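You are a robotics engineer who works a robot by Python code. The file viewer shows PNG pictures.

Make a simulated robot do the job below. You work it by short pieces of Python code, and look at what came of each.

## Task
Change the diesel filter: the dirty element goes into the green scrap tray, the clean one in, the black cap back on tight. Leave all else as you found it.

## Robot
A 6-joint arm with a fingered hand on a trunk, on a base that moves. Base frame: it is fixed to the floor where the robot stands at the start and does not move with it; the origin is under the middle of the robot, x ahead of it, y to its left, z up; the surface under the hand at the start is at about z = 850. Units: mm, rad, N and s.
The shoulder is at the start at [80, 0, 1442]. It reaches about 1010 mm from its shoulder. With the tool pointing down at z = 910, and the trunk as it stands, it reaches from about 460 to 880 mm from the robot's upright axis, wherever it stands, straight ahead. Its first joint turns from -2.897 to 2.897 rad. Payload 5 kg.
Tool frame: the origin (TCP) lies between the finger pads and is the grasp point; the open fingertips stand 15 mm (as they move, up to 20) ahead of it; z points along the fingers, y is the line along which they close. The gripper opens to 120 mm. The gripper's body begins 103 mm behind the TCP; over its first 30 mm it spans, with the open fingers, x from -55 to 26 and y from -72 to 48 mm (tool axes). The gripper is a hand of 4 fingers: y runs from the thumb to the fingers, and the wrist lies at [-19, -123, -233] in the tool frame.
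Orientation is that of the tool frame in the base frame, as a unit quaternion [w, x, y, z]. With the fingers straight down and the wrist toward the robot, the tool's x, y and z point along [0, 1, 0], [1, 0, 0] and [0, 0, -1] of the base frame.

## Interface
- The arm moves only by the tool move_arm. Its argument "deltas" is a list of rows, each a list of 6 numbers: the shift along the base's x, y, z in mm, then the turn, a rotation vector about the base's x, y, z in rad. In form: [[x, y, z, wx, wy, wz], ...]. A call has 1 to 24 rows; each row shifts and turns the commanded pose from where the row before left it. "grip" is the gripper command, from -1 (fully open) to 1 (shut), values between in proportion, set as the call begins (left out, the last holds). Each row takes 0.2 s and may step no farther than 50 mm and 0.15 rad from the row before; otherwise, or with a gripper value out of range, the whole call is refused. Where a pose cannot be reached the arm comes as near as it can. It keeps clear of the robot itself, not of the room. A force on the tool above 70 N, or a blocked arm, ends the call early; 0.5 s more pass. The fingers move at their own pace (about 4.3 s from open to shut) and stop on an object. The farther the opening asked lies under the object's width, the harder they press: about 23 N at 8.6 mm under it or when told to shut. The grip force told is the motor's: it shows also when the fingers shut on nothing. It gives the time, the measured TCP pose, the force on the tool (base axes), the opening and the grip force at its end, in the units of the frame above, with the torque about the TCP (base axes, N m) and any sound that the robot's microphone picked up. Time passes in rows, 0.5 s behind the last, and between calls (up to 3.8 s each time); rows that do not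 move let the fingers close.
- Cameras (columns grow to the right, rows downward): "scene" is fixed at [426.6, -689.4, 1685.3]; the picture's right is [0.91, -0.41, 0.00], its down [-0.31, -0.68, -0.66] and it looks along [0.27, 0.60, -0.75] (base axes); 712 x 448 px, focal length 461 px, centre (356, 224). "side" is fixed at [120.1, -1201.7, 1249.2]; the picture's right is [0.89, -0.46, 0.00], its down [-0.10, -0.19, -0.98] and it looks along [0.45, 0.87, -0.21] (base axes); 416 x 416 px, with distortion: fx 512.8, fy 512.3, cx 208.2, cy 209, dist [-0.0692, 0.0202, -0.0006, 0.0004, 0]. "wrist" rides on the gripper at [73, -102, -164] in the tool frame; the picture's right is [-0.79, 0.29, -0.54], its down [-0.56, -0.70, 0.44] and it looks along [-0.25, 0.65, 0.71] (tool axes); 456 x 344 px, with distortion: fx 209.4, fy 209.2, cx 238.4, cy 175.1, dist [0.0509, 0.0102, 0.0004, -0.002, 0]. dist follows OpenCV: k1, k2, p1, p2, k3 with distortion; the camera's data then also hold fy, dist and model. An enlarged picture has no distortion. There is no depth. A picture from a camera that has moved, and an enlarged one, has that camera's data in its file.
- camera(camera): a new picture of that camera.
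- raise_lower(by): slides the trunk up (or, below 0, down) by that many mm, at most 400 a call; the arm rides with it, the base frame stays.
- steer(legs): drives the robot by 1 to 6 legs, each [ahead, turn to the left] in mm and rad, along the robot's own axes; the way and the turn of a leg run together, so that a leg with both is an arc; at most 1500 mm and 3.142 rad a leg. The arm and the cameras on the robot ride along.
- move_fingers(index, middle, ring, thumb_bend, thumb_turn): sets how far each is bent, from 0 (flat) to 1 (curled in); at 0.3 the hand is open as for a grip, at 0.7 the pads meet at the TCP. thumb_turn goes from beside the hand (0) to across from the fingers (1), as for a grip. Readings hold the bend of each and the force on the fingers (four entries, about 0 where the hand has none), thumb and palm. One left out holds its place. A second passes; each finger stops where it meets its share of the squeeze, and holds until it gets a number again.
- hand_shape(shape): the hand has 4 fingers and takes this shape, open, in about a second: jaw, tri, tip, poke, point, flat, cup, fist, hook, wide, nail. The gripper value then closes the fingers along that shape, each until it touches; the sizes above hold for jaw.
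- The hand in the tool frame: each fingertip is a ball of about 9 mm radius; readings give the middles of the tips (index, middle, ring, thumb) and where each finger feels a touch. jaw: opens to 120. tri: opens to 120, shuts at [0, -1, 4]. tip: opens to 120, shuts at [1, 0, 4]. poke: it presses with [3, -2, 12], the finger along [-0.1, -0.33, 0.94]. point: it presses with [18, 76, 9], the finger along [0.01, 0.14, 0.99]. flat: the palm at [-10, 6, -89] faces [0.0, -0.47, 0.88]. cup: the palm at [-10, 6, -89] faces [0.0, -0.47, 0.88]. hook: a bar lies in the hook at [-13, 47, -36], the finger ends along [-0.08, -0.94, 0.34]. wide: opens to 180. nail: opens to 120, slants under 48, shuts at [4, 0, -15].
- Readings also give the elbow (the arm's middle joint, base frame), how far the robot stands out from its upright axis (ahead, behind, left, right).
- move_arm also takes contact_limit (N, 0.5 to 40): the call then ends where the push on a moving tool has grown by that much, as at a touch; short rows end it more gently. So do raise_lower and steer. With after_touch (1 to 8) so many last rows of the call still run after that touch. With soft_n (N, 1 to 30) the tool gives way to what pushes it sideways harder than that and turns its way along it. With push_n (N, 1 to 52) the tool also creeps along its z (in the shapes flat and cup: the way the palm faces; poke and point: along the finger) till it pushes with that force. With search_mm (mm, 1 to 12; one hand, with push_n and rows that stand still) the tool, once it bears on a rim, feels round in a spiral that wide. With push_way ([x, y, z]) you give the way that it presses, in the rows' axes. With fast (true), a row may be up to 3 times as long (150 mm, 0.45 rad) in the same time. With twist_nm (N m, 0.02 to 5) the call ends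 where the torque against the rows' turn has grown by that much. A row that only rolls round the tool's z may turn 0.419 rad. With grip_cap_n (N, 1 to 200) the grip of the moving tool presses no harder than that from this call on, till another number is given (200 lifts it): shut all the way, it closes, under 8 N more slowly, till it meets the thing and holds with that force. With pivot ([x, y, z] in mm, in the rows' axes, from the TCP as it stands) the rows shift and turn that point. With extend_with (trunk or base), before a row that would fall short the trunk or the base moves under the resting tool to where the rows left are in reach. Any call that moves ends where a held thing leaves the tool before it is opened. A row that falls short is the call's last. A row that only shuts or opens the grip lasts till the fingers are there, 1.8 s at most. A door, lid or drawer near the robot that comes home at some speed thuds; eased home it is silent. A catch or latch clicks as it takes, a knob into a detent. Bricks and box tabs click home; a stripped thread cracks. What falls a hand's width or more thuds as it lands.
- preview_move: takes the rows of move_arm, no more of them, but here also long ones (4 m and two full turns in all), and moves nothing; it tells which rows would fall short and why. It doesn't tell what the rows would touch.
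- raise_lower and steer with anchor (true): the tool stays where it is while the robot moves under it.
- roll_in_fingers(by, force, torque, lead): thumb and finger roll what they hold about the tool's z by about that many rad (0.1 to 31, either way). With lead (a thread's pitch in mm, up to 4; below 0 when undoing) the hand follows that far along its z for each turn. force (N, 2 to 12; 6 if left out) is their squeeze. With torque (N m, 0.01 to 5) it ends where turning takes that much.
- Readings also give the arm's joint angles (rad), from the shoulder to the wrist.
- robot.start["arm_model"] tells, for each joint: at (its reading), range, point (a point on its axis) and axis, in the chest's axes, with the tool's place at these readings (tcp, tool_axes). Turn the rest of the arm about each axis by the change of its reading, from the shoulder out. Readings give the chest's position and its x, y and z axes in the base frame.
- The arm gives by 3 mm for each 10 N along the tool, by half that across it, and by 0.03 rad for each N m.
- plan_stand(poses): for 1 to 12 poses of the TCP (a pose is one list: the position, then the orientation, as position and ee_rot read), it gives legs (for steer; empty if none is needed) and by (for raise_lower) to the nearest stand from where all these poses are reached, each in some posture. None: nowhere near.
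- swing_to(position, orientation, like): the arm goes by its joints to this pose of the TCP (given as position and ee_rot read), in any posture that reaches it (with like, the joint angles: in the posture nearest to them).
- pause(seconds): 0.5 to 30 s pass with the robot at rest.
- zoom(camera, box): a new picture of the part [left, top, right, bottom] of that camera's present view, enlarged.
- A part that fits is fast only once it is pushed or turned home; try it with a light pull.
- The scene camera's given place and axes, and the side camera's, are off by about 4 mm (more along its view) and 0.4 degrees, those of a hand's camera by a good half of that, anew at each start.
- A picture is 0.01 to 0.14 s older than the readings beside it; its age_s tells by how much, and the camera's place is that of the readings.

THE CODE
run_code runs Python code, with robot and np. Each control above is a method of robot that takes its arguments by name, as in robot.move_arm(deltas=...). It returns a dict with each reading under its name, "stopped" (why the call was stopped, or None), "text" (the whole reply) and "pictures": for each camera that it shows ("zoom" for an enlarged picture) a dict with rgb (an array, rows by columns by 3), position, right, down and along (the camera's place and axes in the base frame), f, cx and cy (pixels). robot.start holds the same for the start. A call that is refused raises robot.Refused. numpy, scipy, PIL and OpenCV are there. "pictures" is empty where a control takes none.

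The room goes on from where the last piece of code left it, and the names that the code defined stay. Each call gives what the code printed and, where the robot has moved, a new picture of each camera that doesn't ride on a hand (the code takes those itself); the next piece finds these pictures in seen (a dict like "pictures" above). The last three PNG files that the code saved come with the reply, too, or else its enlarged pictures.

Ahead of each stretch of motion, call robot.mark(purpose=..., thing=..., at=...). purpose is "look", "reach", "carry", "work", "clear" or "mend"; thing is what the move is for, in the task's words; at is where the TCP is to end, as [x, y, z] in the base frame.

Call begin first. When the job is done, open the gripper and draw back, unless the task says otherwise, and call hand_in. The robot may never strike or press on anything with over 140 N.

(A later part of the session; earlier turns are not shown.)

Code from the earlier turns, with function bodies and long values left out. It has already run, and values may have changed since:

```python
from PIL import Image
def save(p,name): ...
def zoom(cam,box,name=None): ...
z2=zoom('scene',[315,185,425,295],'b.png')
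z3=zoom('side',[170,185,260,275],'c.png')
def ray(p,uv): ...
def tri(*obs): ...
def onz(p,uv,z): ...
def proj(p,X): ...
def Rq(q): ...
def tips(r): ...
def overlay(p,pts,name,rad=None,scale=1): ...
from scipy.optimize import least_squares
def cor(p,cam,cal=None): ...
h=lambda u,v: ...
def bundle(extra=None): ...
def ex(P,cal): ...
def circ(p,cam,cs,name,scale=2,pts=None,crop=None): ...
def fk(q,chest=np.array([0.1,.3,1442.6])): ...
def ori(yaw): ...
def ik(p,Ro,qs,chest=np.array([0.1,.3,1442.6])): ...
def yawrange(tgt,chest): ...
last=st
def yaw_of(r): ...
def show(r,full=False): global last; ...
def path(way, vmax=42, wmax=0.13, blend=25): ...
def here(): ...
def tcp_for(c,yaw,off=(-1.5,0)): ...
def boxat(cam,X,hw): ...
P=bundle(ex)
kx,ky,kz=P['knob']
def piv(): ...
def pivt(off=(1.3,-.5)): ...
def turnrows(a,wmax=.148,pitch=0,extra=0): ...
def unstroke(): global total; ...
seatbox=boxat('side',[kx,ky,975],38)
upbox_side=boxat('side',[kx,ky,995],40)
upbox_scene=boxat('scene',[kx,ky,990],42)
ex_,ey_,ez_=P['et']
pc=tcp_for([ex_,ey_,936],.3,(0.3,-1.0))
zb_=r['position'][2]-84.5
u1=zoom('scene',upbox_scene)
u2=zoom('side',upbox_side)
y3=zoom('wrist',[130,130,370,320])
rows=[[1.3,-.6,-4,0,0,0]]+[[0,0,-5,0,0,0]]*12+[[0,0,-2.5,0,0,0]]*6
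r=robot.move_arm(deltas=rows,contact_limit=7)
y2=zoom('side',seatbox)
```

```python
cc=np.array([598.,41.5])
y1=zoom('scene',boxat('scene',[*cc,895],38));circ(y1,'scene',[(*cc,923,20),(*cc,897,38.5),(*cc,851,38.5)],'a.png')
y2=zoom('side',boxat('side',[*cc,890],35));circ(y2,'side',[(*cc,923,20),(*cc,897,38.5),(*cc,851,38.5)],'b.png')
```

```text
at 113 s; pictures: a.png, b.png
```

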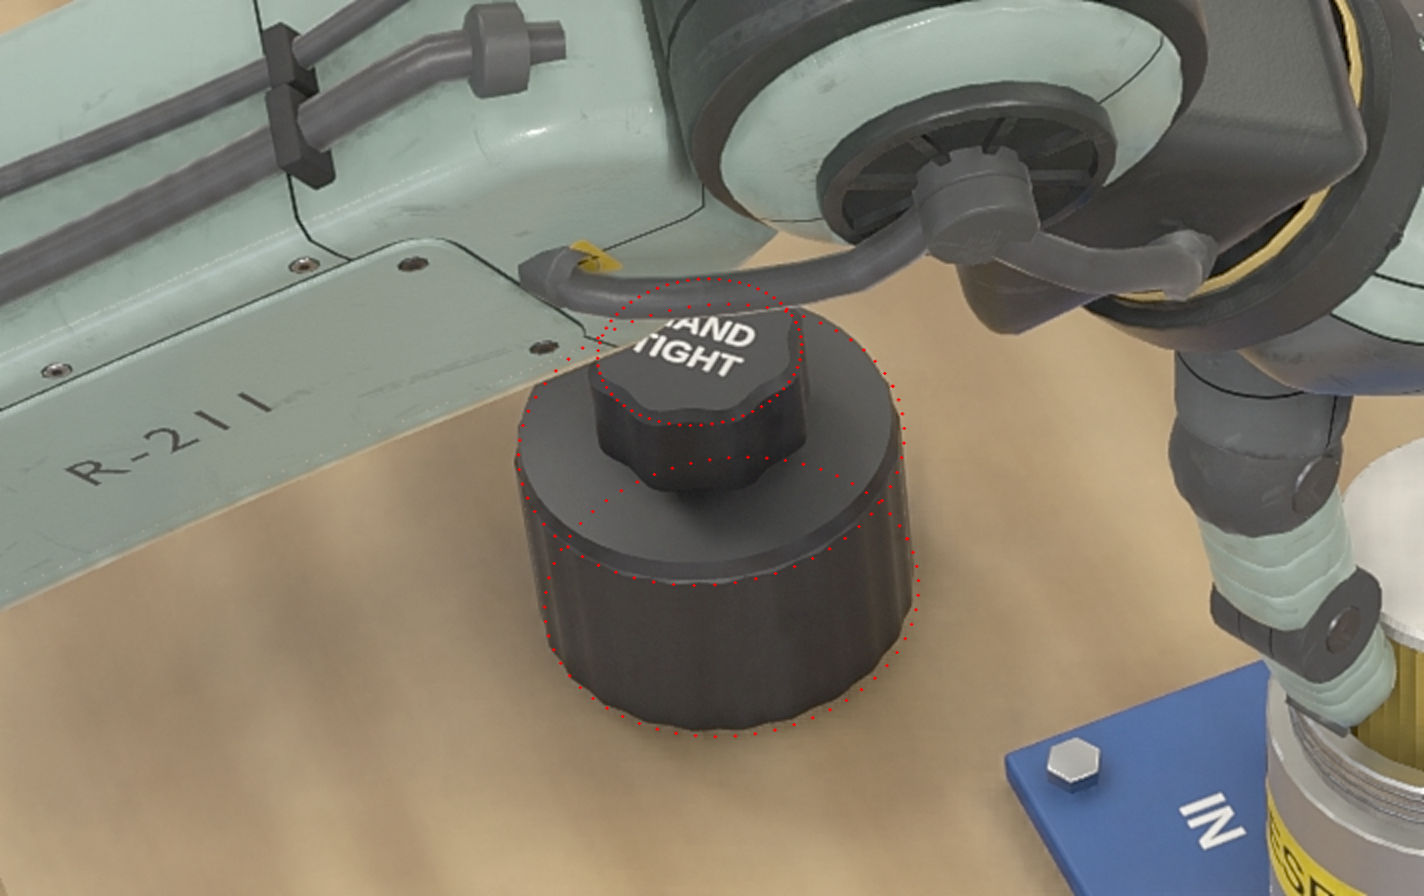

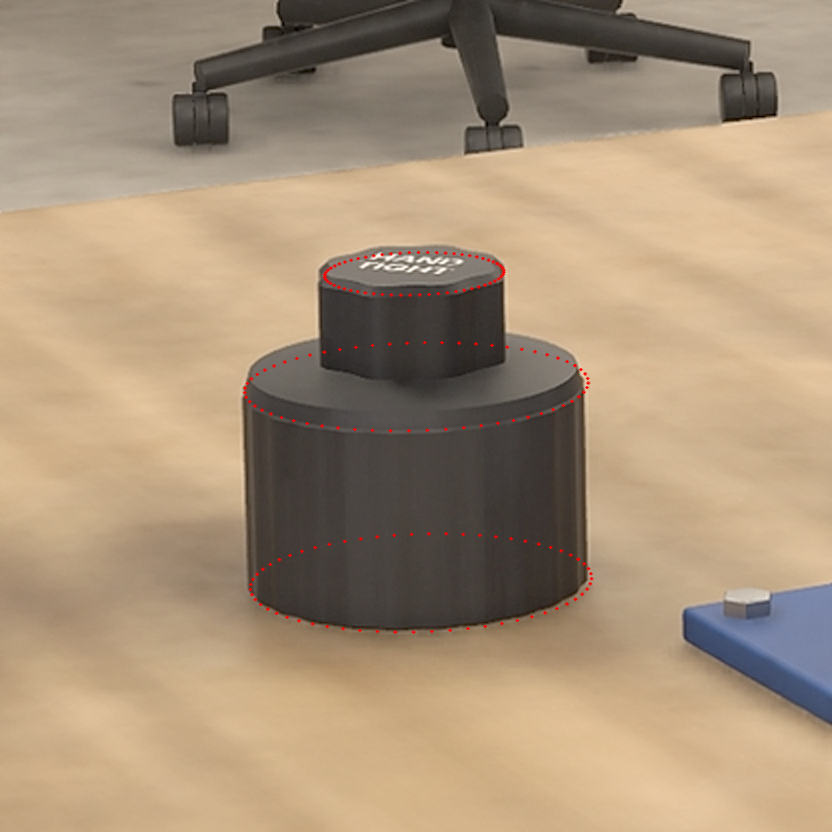

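```python
cc=np.array([597.6,42.3])
robot.mark(purpose='clear',thing='clean element',at=[697.,-108.,1010.])
r=robot.move_arm(deltas=[[0]*6],grip=-0.2);show(r)
pk=tcp_for([*cc,885.5],.8,(0.6,-1.2))
robot.mark(purpose='reach',thing='black cap',at=pk.tolist())
rows=path([here(),[*here()[:2],1020,.3],[pk[0],pk[1],1005,.8],[*pk,.8]],blend=40,vmax=36)
r=robot.move_arm(deltas=rows,grip=-0.65);show(r);print(pk)
y3=zoom('wrist',[130,130,370,320]);circ(y3,'wrist',[(*cc,924,20),(*cc,897,38.5),(*cc,851.5,38.5)],'c.png',pts=tips(r))
y2=zoom('side',seatbox);circ(y2,'side',[(kx,ky,975,26),(kx,ky,947,32)],'b.png')
y1=zoom('scene',boxat('scene',[kx,ky,960],38));circ(y1,'scene',[(kx,ky,976.3,25.5),(kx,ky,946,28.5)],'a.png')
```

```text
t 114.9 pos [698.1, -107.7, 966.6] rot [-0.004 -0.001  0.294] F [-0.1, 0.0, 0.6] M [0.0, 0.01, -0.01] w 71.3 ff 0.0 [0.1, 0.1, 0.1, 0.1, 0.0, 0.0] stop None
    mean force: [-0.07, -0.01, 0.72]
    fingertips: [[11.0, 45.4, 5.2], [-10.4, 44.9, 4.2], [-33.4, -8.8, -66.3], [1.0, -45.7, 3.4]]
    joints allow a turn about the tool's z of: [2.443, -1.571]
t 117.8 pos [598.7, 41.5, 885.9] rot [-0.001  0.001  0.804] F [0.3, -0.1, -0.4] M [0.02, -0.01, -0.02] w 98.6 ff 0.2 [0.0, 0.1, 0.0, 0.0, 0.1, 0.0] stop None
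    fingertips: [[11.8, 58.1, 5.1], [-11.2, 58.9, 4.5], [-33.4, -8.8, -66.3], [-0.6, -60.1, 3.5]]
    joints allow a turn about the tool's z of: [2.443, -1.222]
[598.86646171  42.74280328 885.5       ]
at 118 s; pictures: scene, side, c.png, b.png, a.png
```

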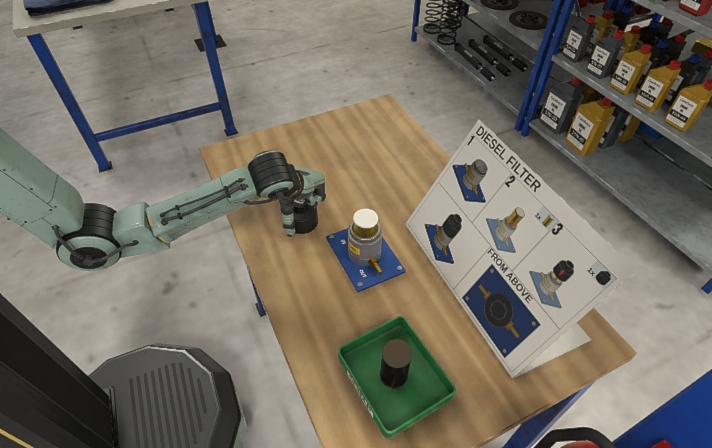

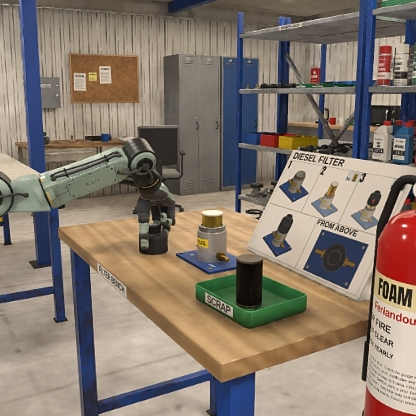

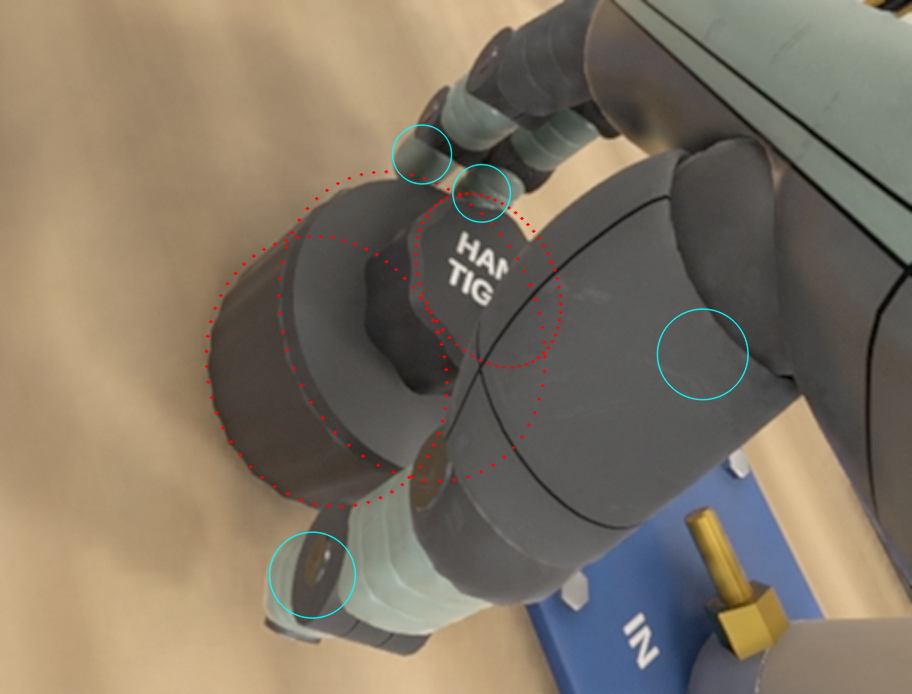

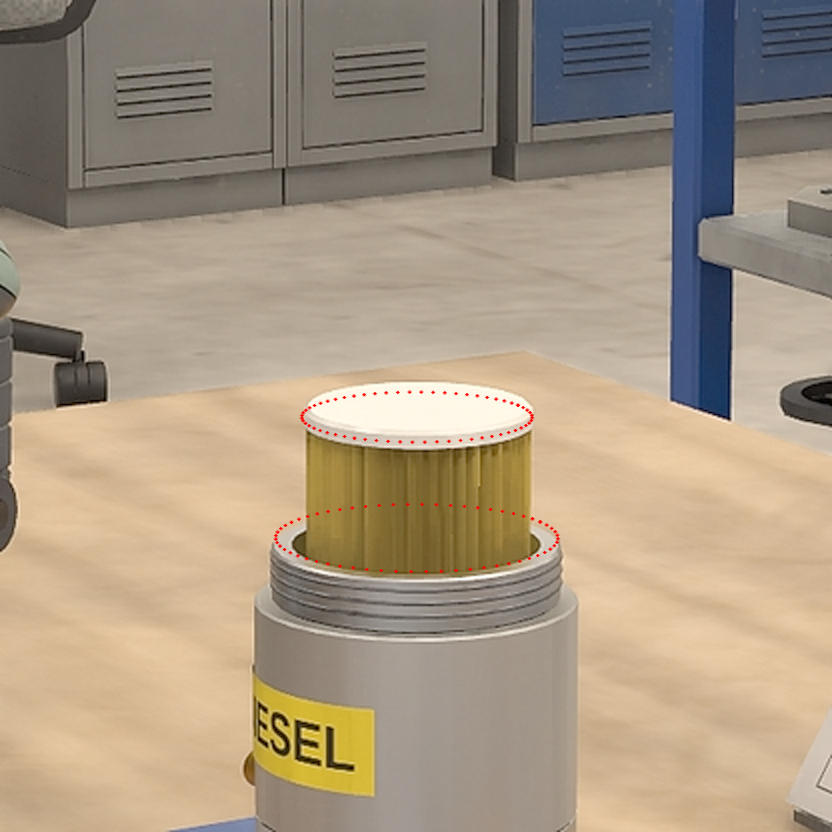

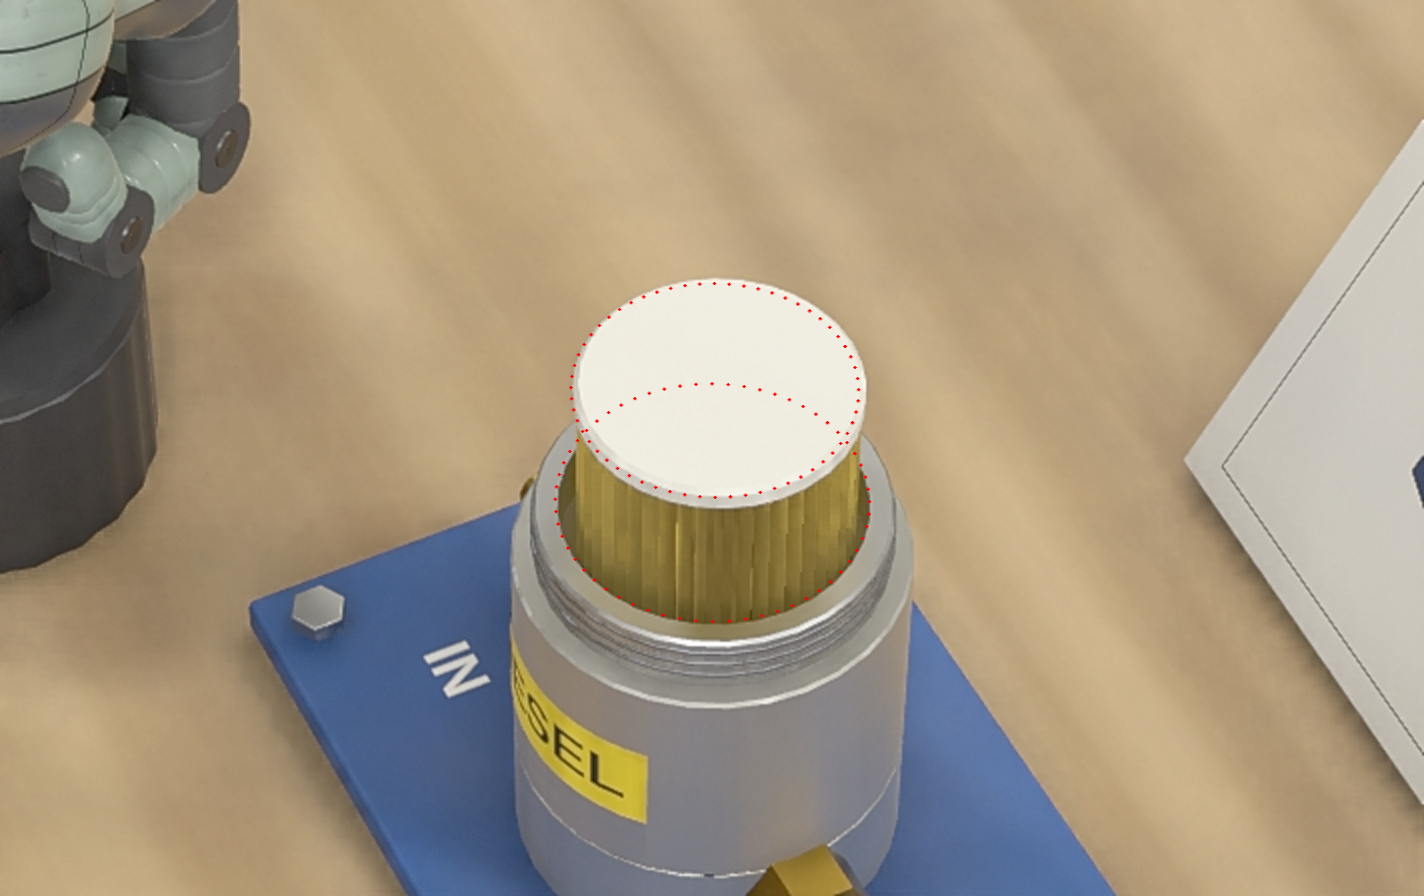

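```python
r=robot.move_arm(deltas=[[.3,.7,0,0,0,0]]+[[0]*6]*7,grip=1);show(r)
assert r['finger_force']>15 and min(r['finger forces'][:2])>4
robot.mark(purpose='carry',thing='black cap',at=[698.,-108.,977.])
pt=[697.6,-107.6]
rows=path([here(),[*here()[:2],1030,1.0],[*pt,1032,1.35],[*pt,992,1.7]],blend=45,vmax=32,wmax=.12)
print(np.round(np.cumsum(rows,0)[:,[0,1,2,5]]+here(),1))
print(robot.preview_move(deltas=rows)['text'])
```

```text
t 121.1 pos [598.6, 40.9, 886.2] rot [-0.001  0.004  0.804] F [-0.2, 0.0, 0.8] M [0.0, -0.01, 0.03] w 64.8 ff 22.9 [11.3, 11.7, 0.0, 0.0, 22.1, 0.0] stop None
    mean force: [0.19, -0.12, 0.12]
    fingertips: [[10.7, 43.1, 5.1], [-11.1, 42.5, 4.6], [-33.6, -4.9, -77.9], [-0.1, -43.5, 3.6]]
    touch: [[10.7, 37.4, 5.0], [-10.0, 35.7, 4.0], -, [1.0, -36.9, 3.9]]
    joints allow a turn about the tool's z of: [2.443, -1.222]
[[ 5.9860e+02  4.0900e+01  8.9450e+02  8.0000e-01]
 [ 5.9860e+02  4.0900e+01  9.1480e+02  8.0000e-01]
 [ 5.9860e+02  4.0900e+01  9.4450e+02  9.0000e-01]
 [ 5.9860e+02  4.0900e+01  9.7430e+02  9.0000e-01]
 [ 6.0010e+02  3.8700e+01  1.0037e+03  1.0000e+00]
 [ 6.1040e+02  2.3200e+01  1.0257e+03  1.0000e+00]
 [ 6.2650e+02 -9.0000e-01  1.0306e+03  1.1000e+00]
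 [ 6.4300e+02 -2.5700e+01  1.0309e+03  1.2000e+00]
 [ 6.5950e+02 -5.0400e+01  1.0312e+03  1.2000e+00]
 [ 6.7600e+02 -7.5200e+01  1.0314e+03  1.3000e+00]
 [ 6.9130e+02 -9.8100e+01  1.0270e+03  1.4000e+00]
 [ 6.9720e+02 -1.0710e+02  1.0168e+03  1.5000e+00]
 [ 6.9760e+02 -1.0760e+02  1.0042e+03  1.6000e+00]
 [ 6.9760e+02 -1.0760e+02  9.9560e+02  1.7000e+00]
 [ 6.9760e+02 -1.0760e+02  9.9200e+02  1.7000e+00]]
every row is in reach
fingertips at the last pose, as now bent (base frame): [[682.0, -63.0, 986.0], [704.0, -62.0, 986.0], [732.0, -106.0, 1069.0], [704.0, -147.0, 987.0]]
at 121 s; pictures: scene, side
```

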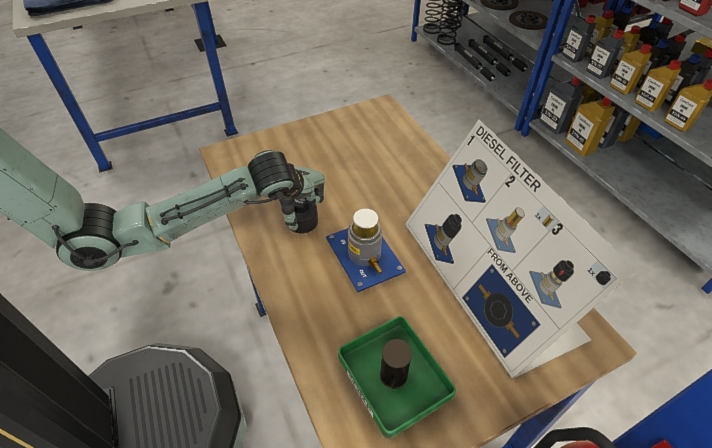

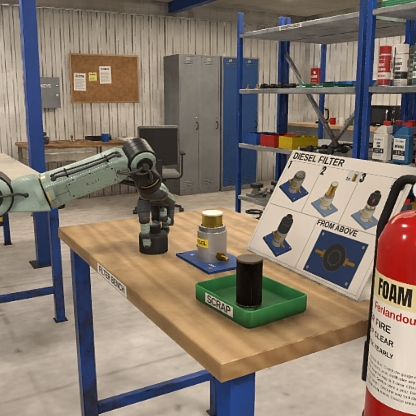

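```python
rows=path([here(),[*here()[:2],1030,1.0],[*pt,1034,1.42],[*pt,1019,1.5]],blend=45,vmax=34,wmax=.12)
print(robot.preview_move(deltas=rows)['text'])
r=robot.move_arm(deltas=rows);show(r)
def capview(zb):
    global y1,y2
    c3=[(kx,ky,zb,38.3),(kx,ky,zb+45.5,38.3)]
    y1=zoom('scene',boxat('scene',[kx,ky,975],38));circ(y1,'scene',c3,'a.png')
    y2=zoom('side',boxat('side',[kx,ky,975],35));circ(y2,'side',c3,'b.png')
capview(r['position'][2]-34.3)
```

```text
every row is in reach
fingertips at the last pose, as now bent (base frame): [[691.0, -61.0, 1013.0], [713.0, -64.0, 1013.0], [731.0, -112.0, 1096.0], [695.0, -148.0, 1014.0]]
t 123.9 pos [699.6, -105.4, 1017.5] rot [-0.002 -0.002  1.499] F [0.6, 0.6, -0.9] M [0.02, -0.01, -0.01] w 64.9 ff 22.3 [11.3, 11.6, 0.0, 0.1, 22.3, 0.0] stop None
    fingertips: [[10.7, 43.1, 5.1], [-11.1, 42.5, 4.6], [-33.6, -4.9, -77.9], [-0.1, -43.5, 3.6]]
    touch: [[10.2, 37.3, 5.0], [-9.3, 36.0, 5.3], -, [0.5, -36.7, 3.9]]
    joints allow a turn about the tool's z of: [3.142, -0.524]
at 124 s; pictures: scene, side, a.png, b.png
```

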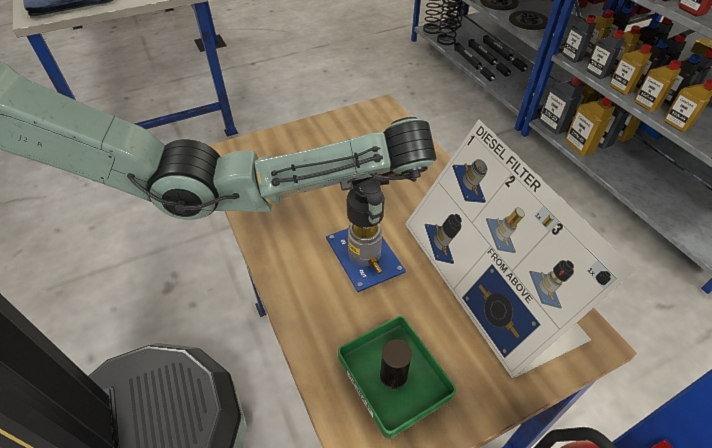

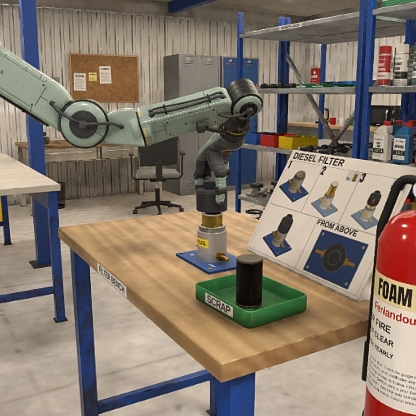

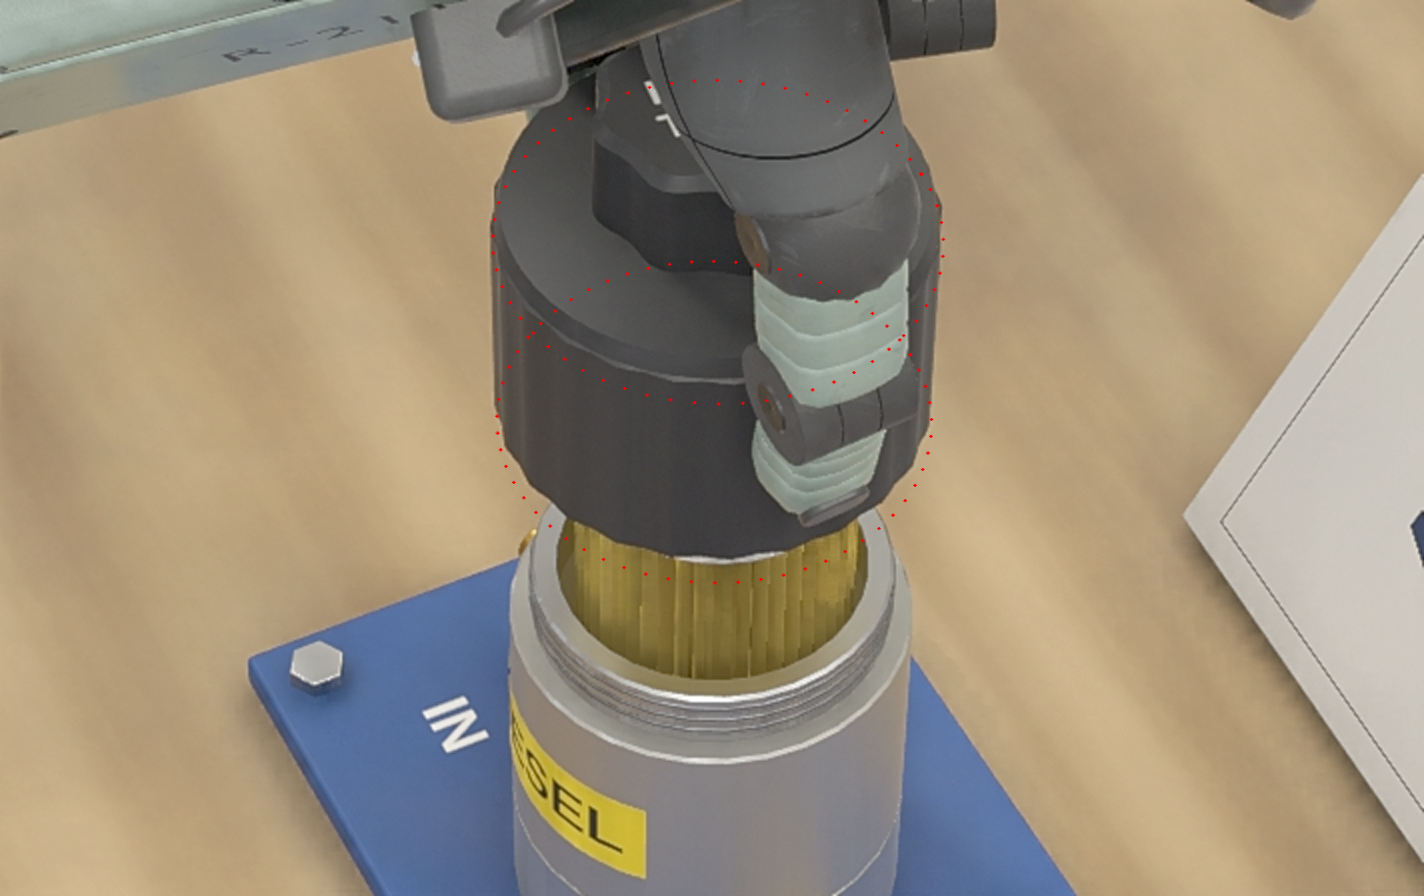

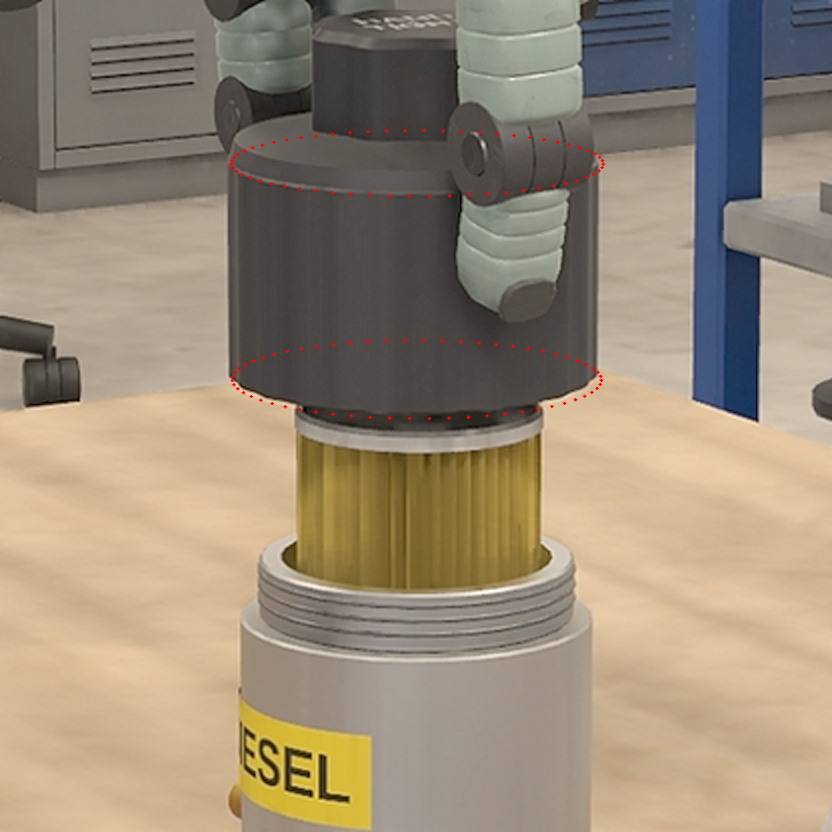

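```python
from scipy.ndimage import map_coordinates,gaussian_filter
def fitcap(pics,c0,rad=38.0):
    c=np.array(c0,float)
    for it,span in enumerate((6,2.5,1.5)):
        E=[]
        for cam,p in pics:
            q=cor(p,cam);g=gaussian_filter(np.asarray(p['rgb'],float).mean(2),.8)
            v=q['position'][:2]-c[:2];a0=np.arctan2(v[1],v[0]);pxmm=q['f']/np.dot(c-q['position'],q['along'])
            for a in a0+np.linspace(-1.45,1.45,60):
                f=lambda c_,a_:proj(q,c_+rad*np.array([np.cos(a_),np.sin(a_),0]))[0]
                u=f(c,a);t=f(c,a+.01)-f(c,a-.01);n=np.array([t[1],-t[0]]);n/=np.linalg.norm(n)
                if n@(u-proj(q,c)[0])<0:n=-n
                s=np.arange(-span*pxmm,span*pxmm,.2);pp=u+np.outer(s,n)
                pr=np.log(map_coordinates(g,[pp[:,1],pp[:,0]],order=1)+20);dg=np.gradient(pr)
                k=dg.argmax()
                if dg[k]>.02:E.append((q,a,pp[k],n,pxmm))
        fn=lambda c_:[(proj(q,c_+rad*np.array([np.cos(a),np.sin(a),0]))[0]-e)@n/m for q,a,e,n,m in E]
        s=least_squares(fn,c,loss='cauchy',f_scale=.4);c=s.x
    return c.round(2),len(E),np.median(abs(s.fun)).round(2)
print('ref',fitcap([('scene',z2),('side',z3)],[kx,ky,934]))
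print('now',fitcap([('scene',y1),('side',y2)],[kx+1,ky+3,984]))
```

```text
ref (array([ 696.45, -107.64,  933.06]), 119, np.float64(0.2))
now (array([ 698.  , -103.07,  983.36]), 94, np.float64(0.18))
at 124 s; pictures: none, as the robot has not moved
```

```python
CREF=np.array([696.45,-107.64,933.06])
rows=[[-1,-3,-2,0,0,.02],[-.5,-1.3,-6,0,0,.04],[0,0,-10,0,0,.06],[0,0,-9,0,0,.05],[0,0,-4,0,0,.03]]
r=robot.move_arm(deltas=rows,pivot=pivt((1.2,-1.5)));show(r)
capview(952.4)
c=fitcap([('scene',y1),('side',y2)],[kx,ky,952.4]);print(c,c[0]-CREF)
```

```text
t 125.4 pos [694.6, -107.7, 987.0] rot [0.    0.    1.693] F [-0.2, 0.4, -1.3] M [0.02, -0.01, 0.01] w 64.9 ff 23.2 [11.1, 12.0, 0.1, 0.0, 22.3, 0.0] stop None
    fingertips: [[11.2, 42.3, 5.3], [-11.1, 42.5, 4.6], [-33.6, -4.9, -77.9], [-0.9, -43.5, 3.6]]
    touch: [[9.8, 37.1, 5.4], [-10.4, 35.3, 4.7], -, [0.4, -36.8, 3.0]]
    joints allow a turn about the tool's z of: [3.491, -0.175]
(array([ 695.05, -106.92,  952.61]), 83, np.float64(0.32)) [-1.4   0.72 19.55]
at 125 s; pictures: scene, side, a.png, b.png
```

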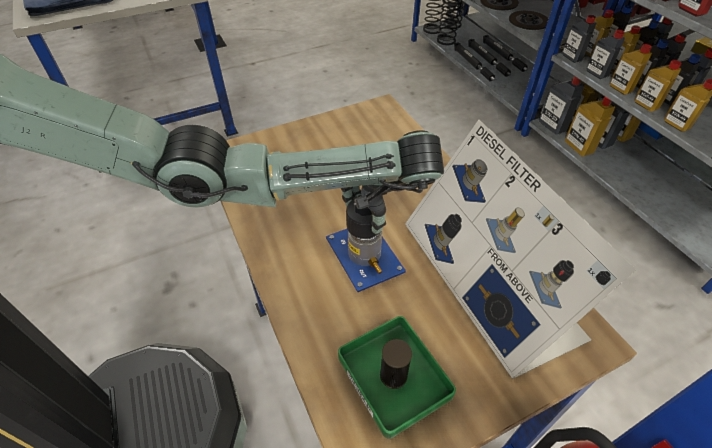

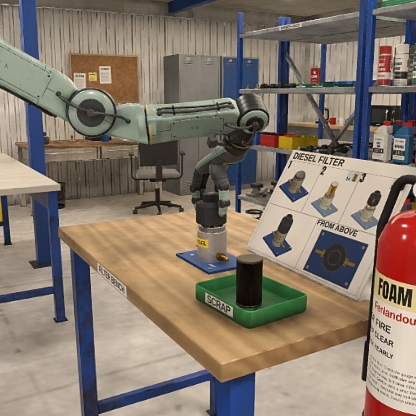

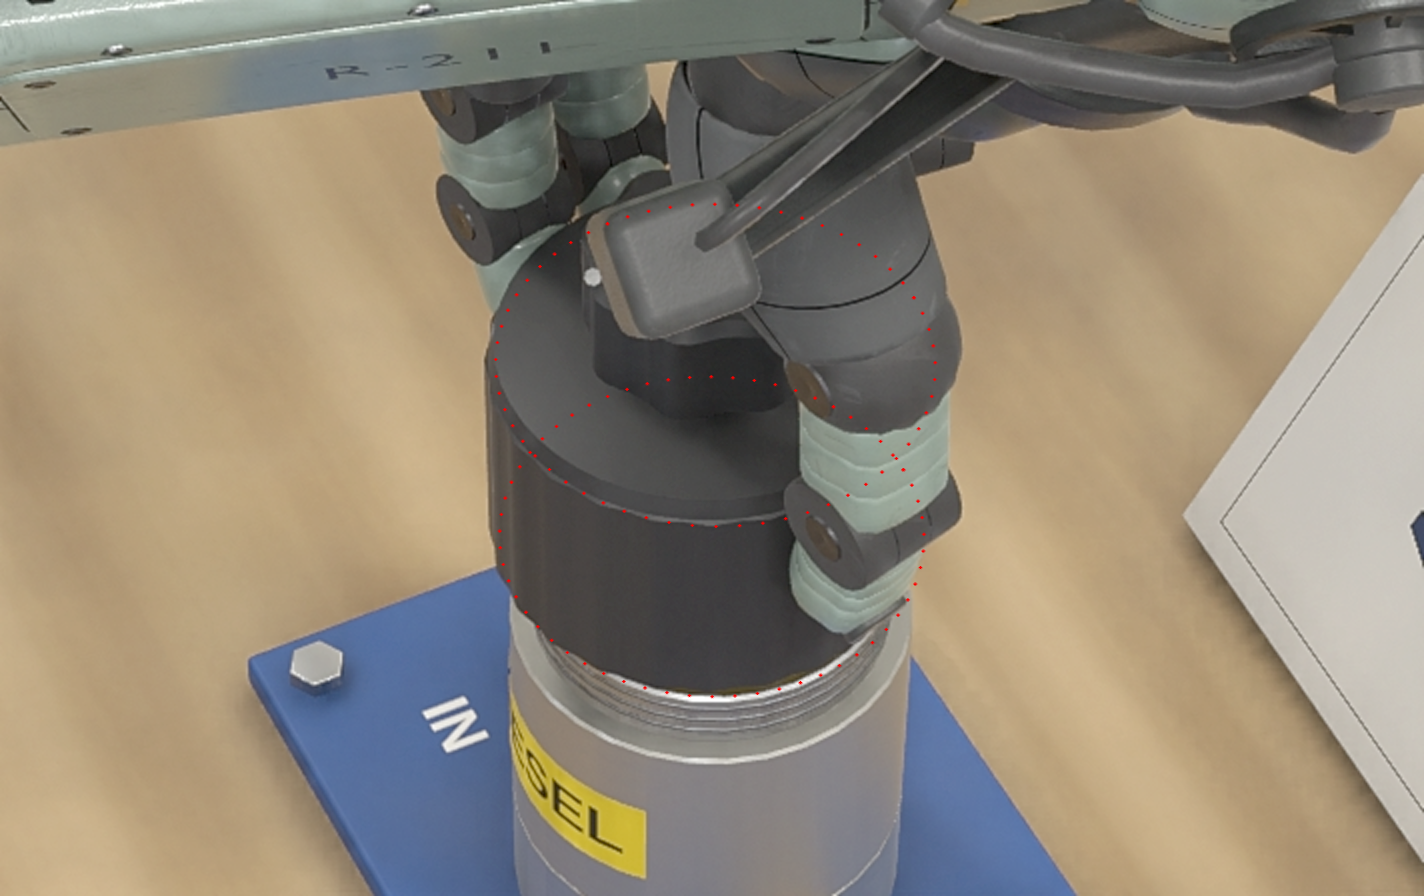

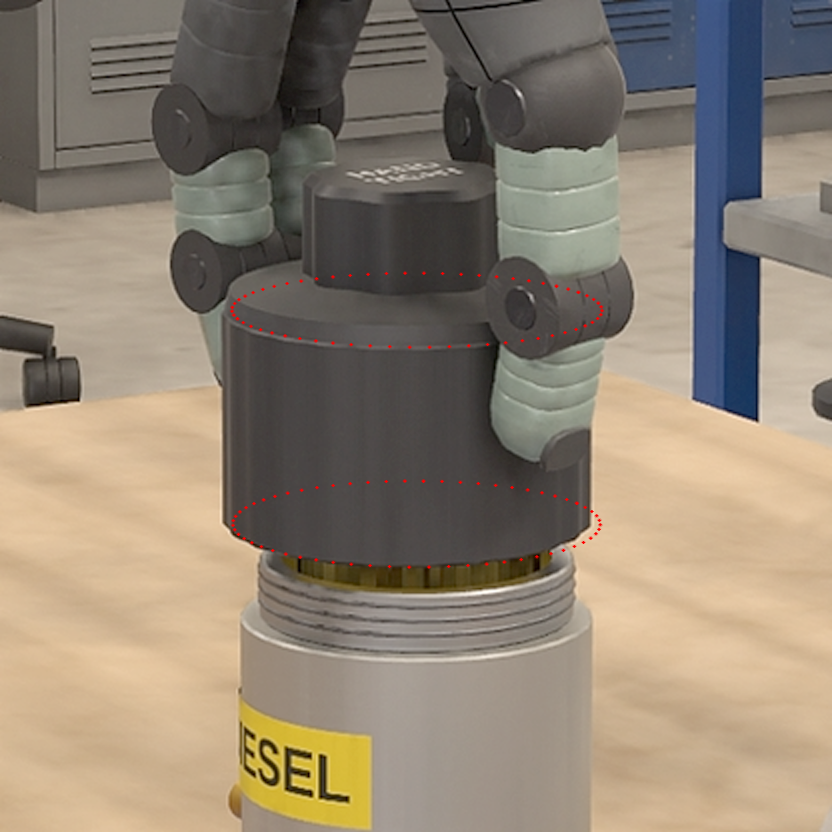

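```python
rows=[[1.6,-.8,-1.5,0,0,0]]+[[0,0,-1.5,0,0,0]]*10
r=robot.move_arm(deltas=rows,contact_limit=4);show(r)
zb=r['position'][2]-34.3
capview(zb)
c=fitcap([('scene',y1),('side',y2)],[kx,ky,zb]);print(c,c[0]-CREF)
```

```text
t 127.8 pos [698.0, -109.6, 976.6] rot [0.    0.    1.701] F [-0.5, -0.9, 0.5] M [-0.06, 0.03, 0.02] w 64.6 ff 22.9 [11.6, 11.7, 0.1, 0.0, 22.4, 0.1] stop stopped in row 10: the force on the tool changed by as much as was asked; the commanded pose now lies on the row's line, as far along as the tool got
    fingertips: [[11.0, 43.2, 5.2], [-11.1, 42.5, 4.6], [-33.6, -4.9, -77.9], [-0.1, -43.4, 4.1]]
    touch: [[10.1, 37.0, 5.0], [-10.7, 36.5, 5.4], -, [1.4, -36.3, 5.0]]
    joints allow a turn about the tool's z of: [3.665, -0.175]
    stopped in row 10: the force on the tool changed by as much as was asked; the commanded pose now lies on the row's line, as far along as the tool got
(array([ 696.29, -108.28,  942.55]), 115, np.float64(0.19)) [-0.16 -0.64  9.49]
at 128 s; pictures: scene, side, a.png, b.png
```

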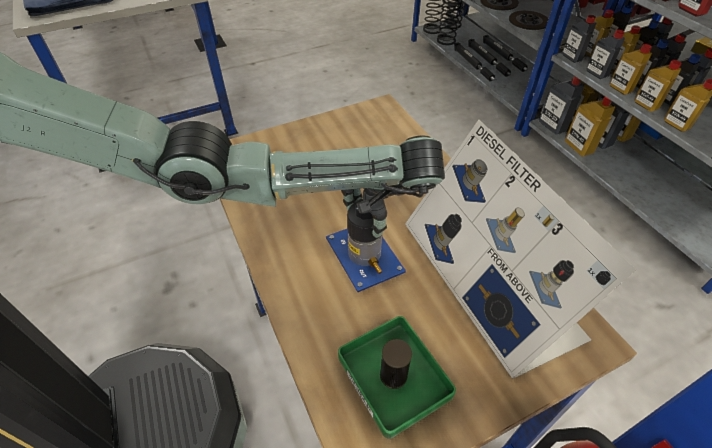

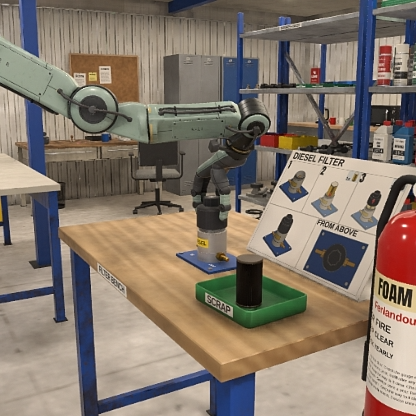

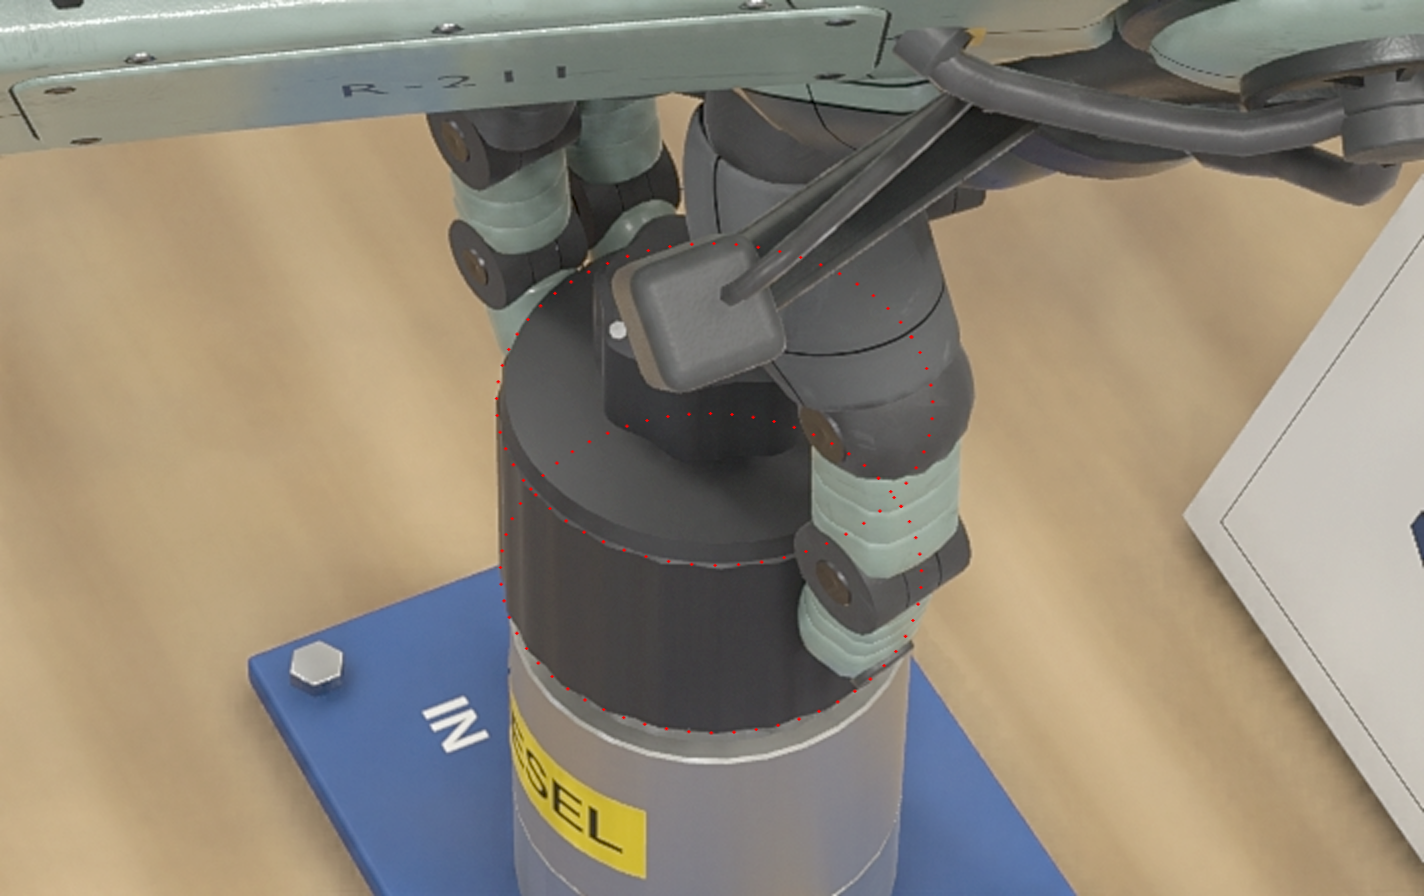

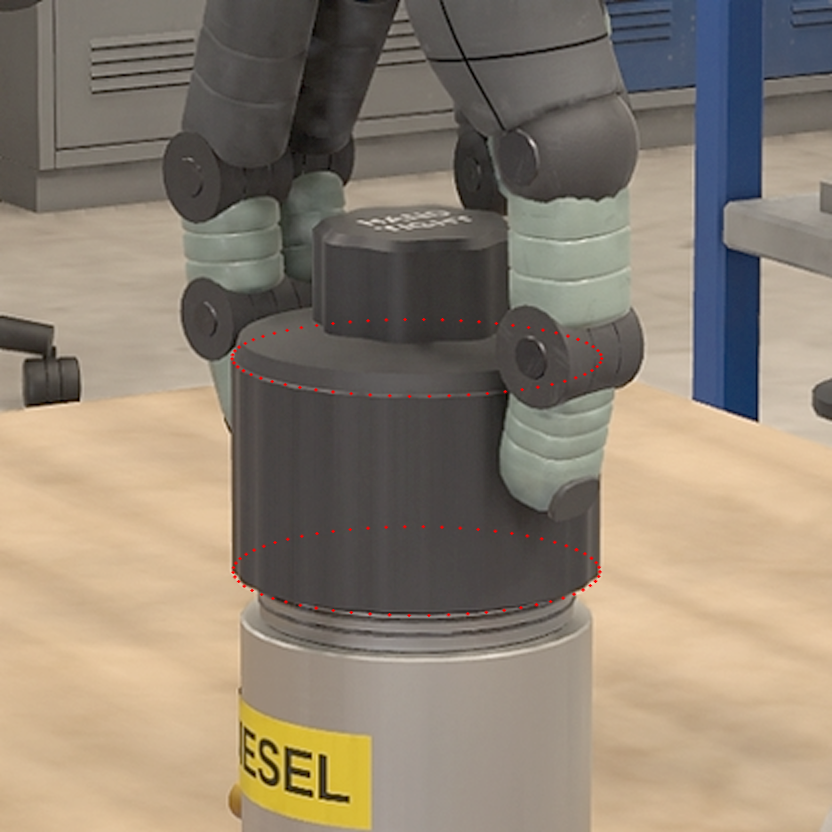

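```python
robot.mark(purpose='work',thing='black cap',at=[695.,-108.,974.])
rows=turnrows(-3.43,.1495,pitch=3);print(len(rows))
rows[0][2]-=.8;rows[1][2]-=.7
r=robot.move_arm(deltas=rows,pivot=pivt((1.2,-.2)),twist_nm=.5);show(r)
def capheight():
    zb=last['position'][2]-34.3
    capview(zb)
    c=fitcap([('scene',y1),('side',y2)],[kx,ky,zb]);print('cap',c,(c[0]-CREF).round(2));return c[0]-CREF
capheight()
Image.open('b.png').save('b.png');import os;os.remove('a.png')
```

```text
24
t 133.1 pos [695.9, -107.8, 975.3] rot [ 0.002 -0.002 -1.727] F [1.1, 1.9, 3.7] M [0.05, -0.02, 0.05] w 64.3 ff 23.3 [11.2, 11.1, 0.1, 0.0, 23.3, 0.0] stop None
    fingertips: [[11.0, 42.3, 5.3], [-11.1, 42.5, 4.6], [-33.6, -4.9, -77.9], [-0.6, -44.1, 2.6]]
    touch: [[10.1, 36.9, 4.8], [-10.4, 36.3, 5.0], -, [0.9, -38.7, 3.5]]
    joints allow a turn about the tool's z of: [0.175, -3.665]
cap (array([ 696.26, -108.21,  940.91]), 117, np.float64(0.16)) [-0.19 -0.57  7.85]
at 133 s; pictures: scene, side, b.png
```

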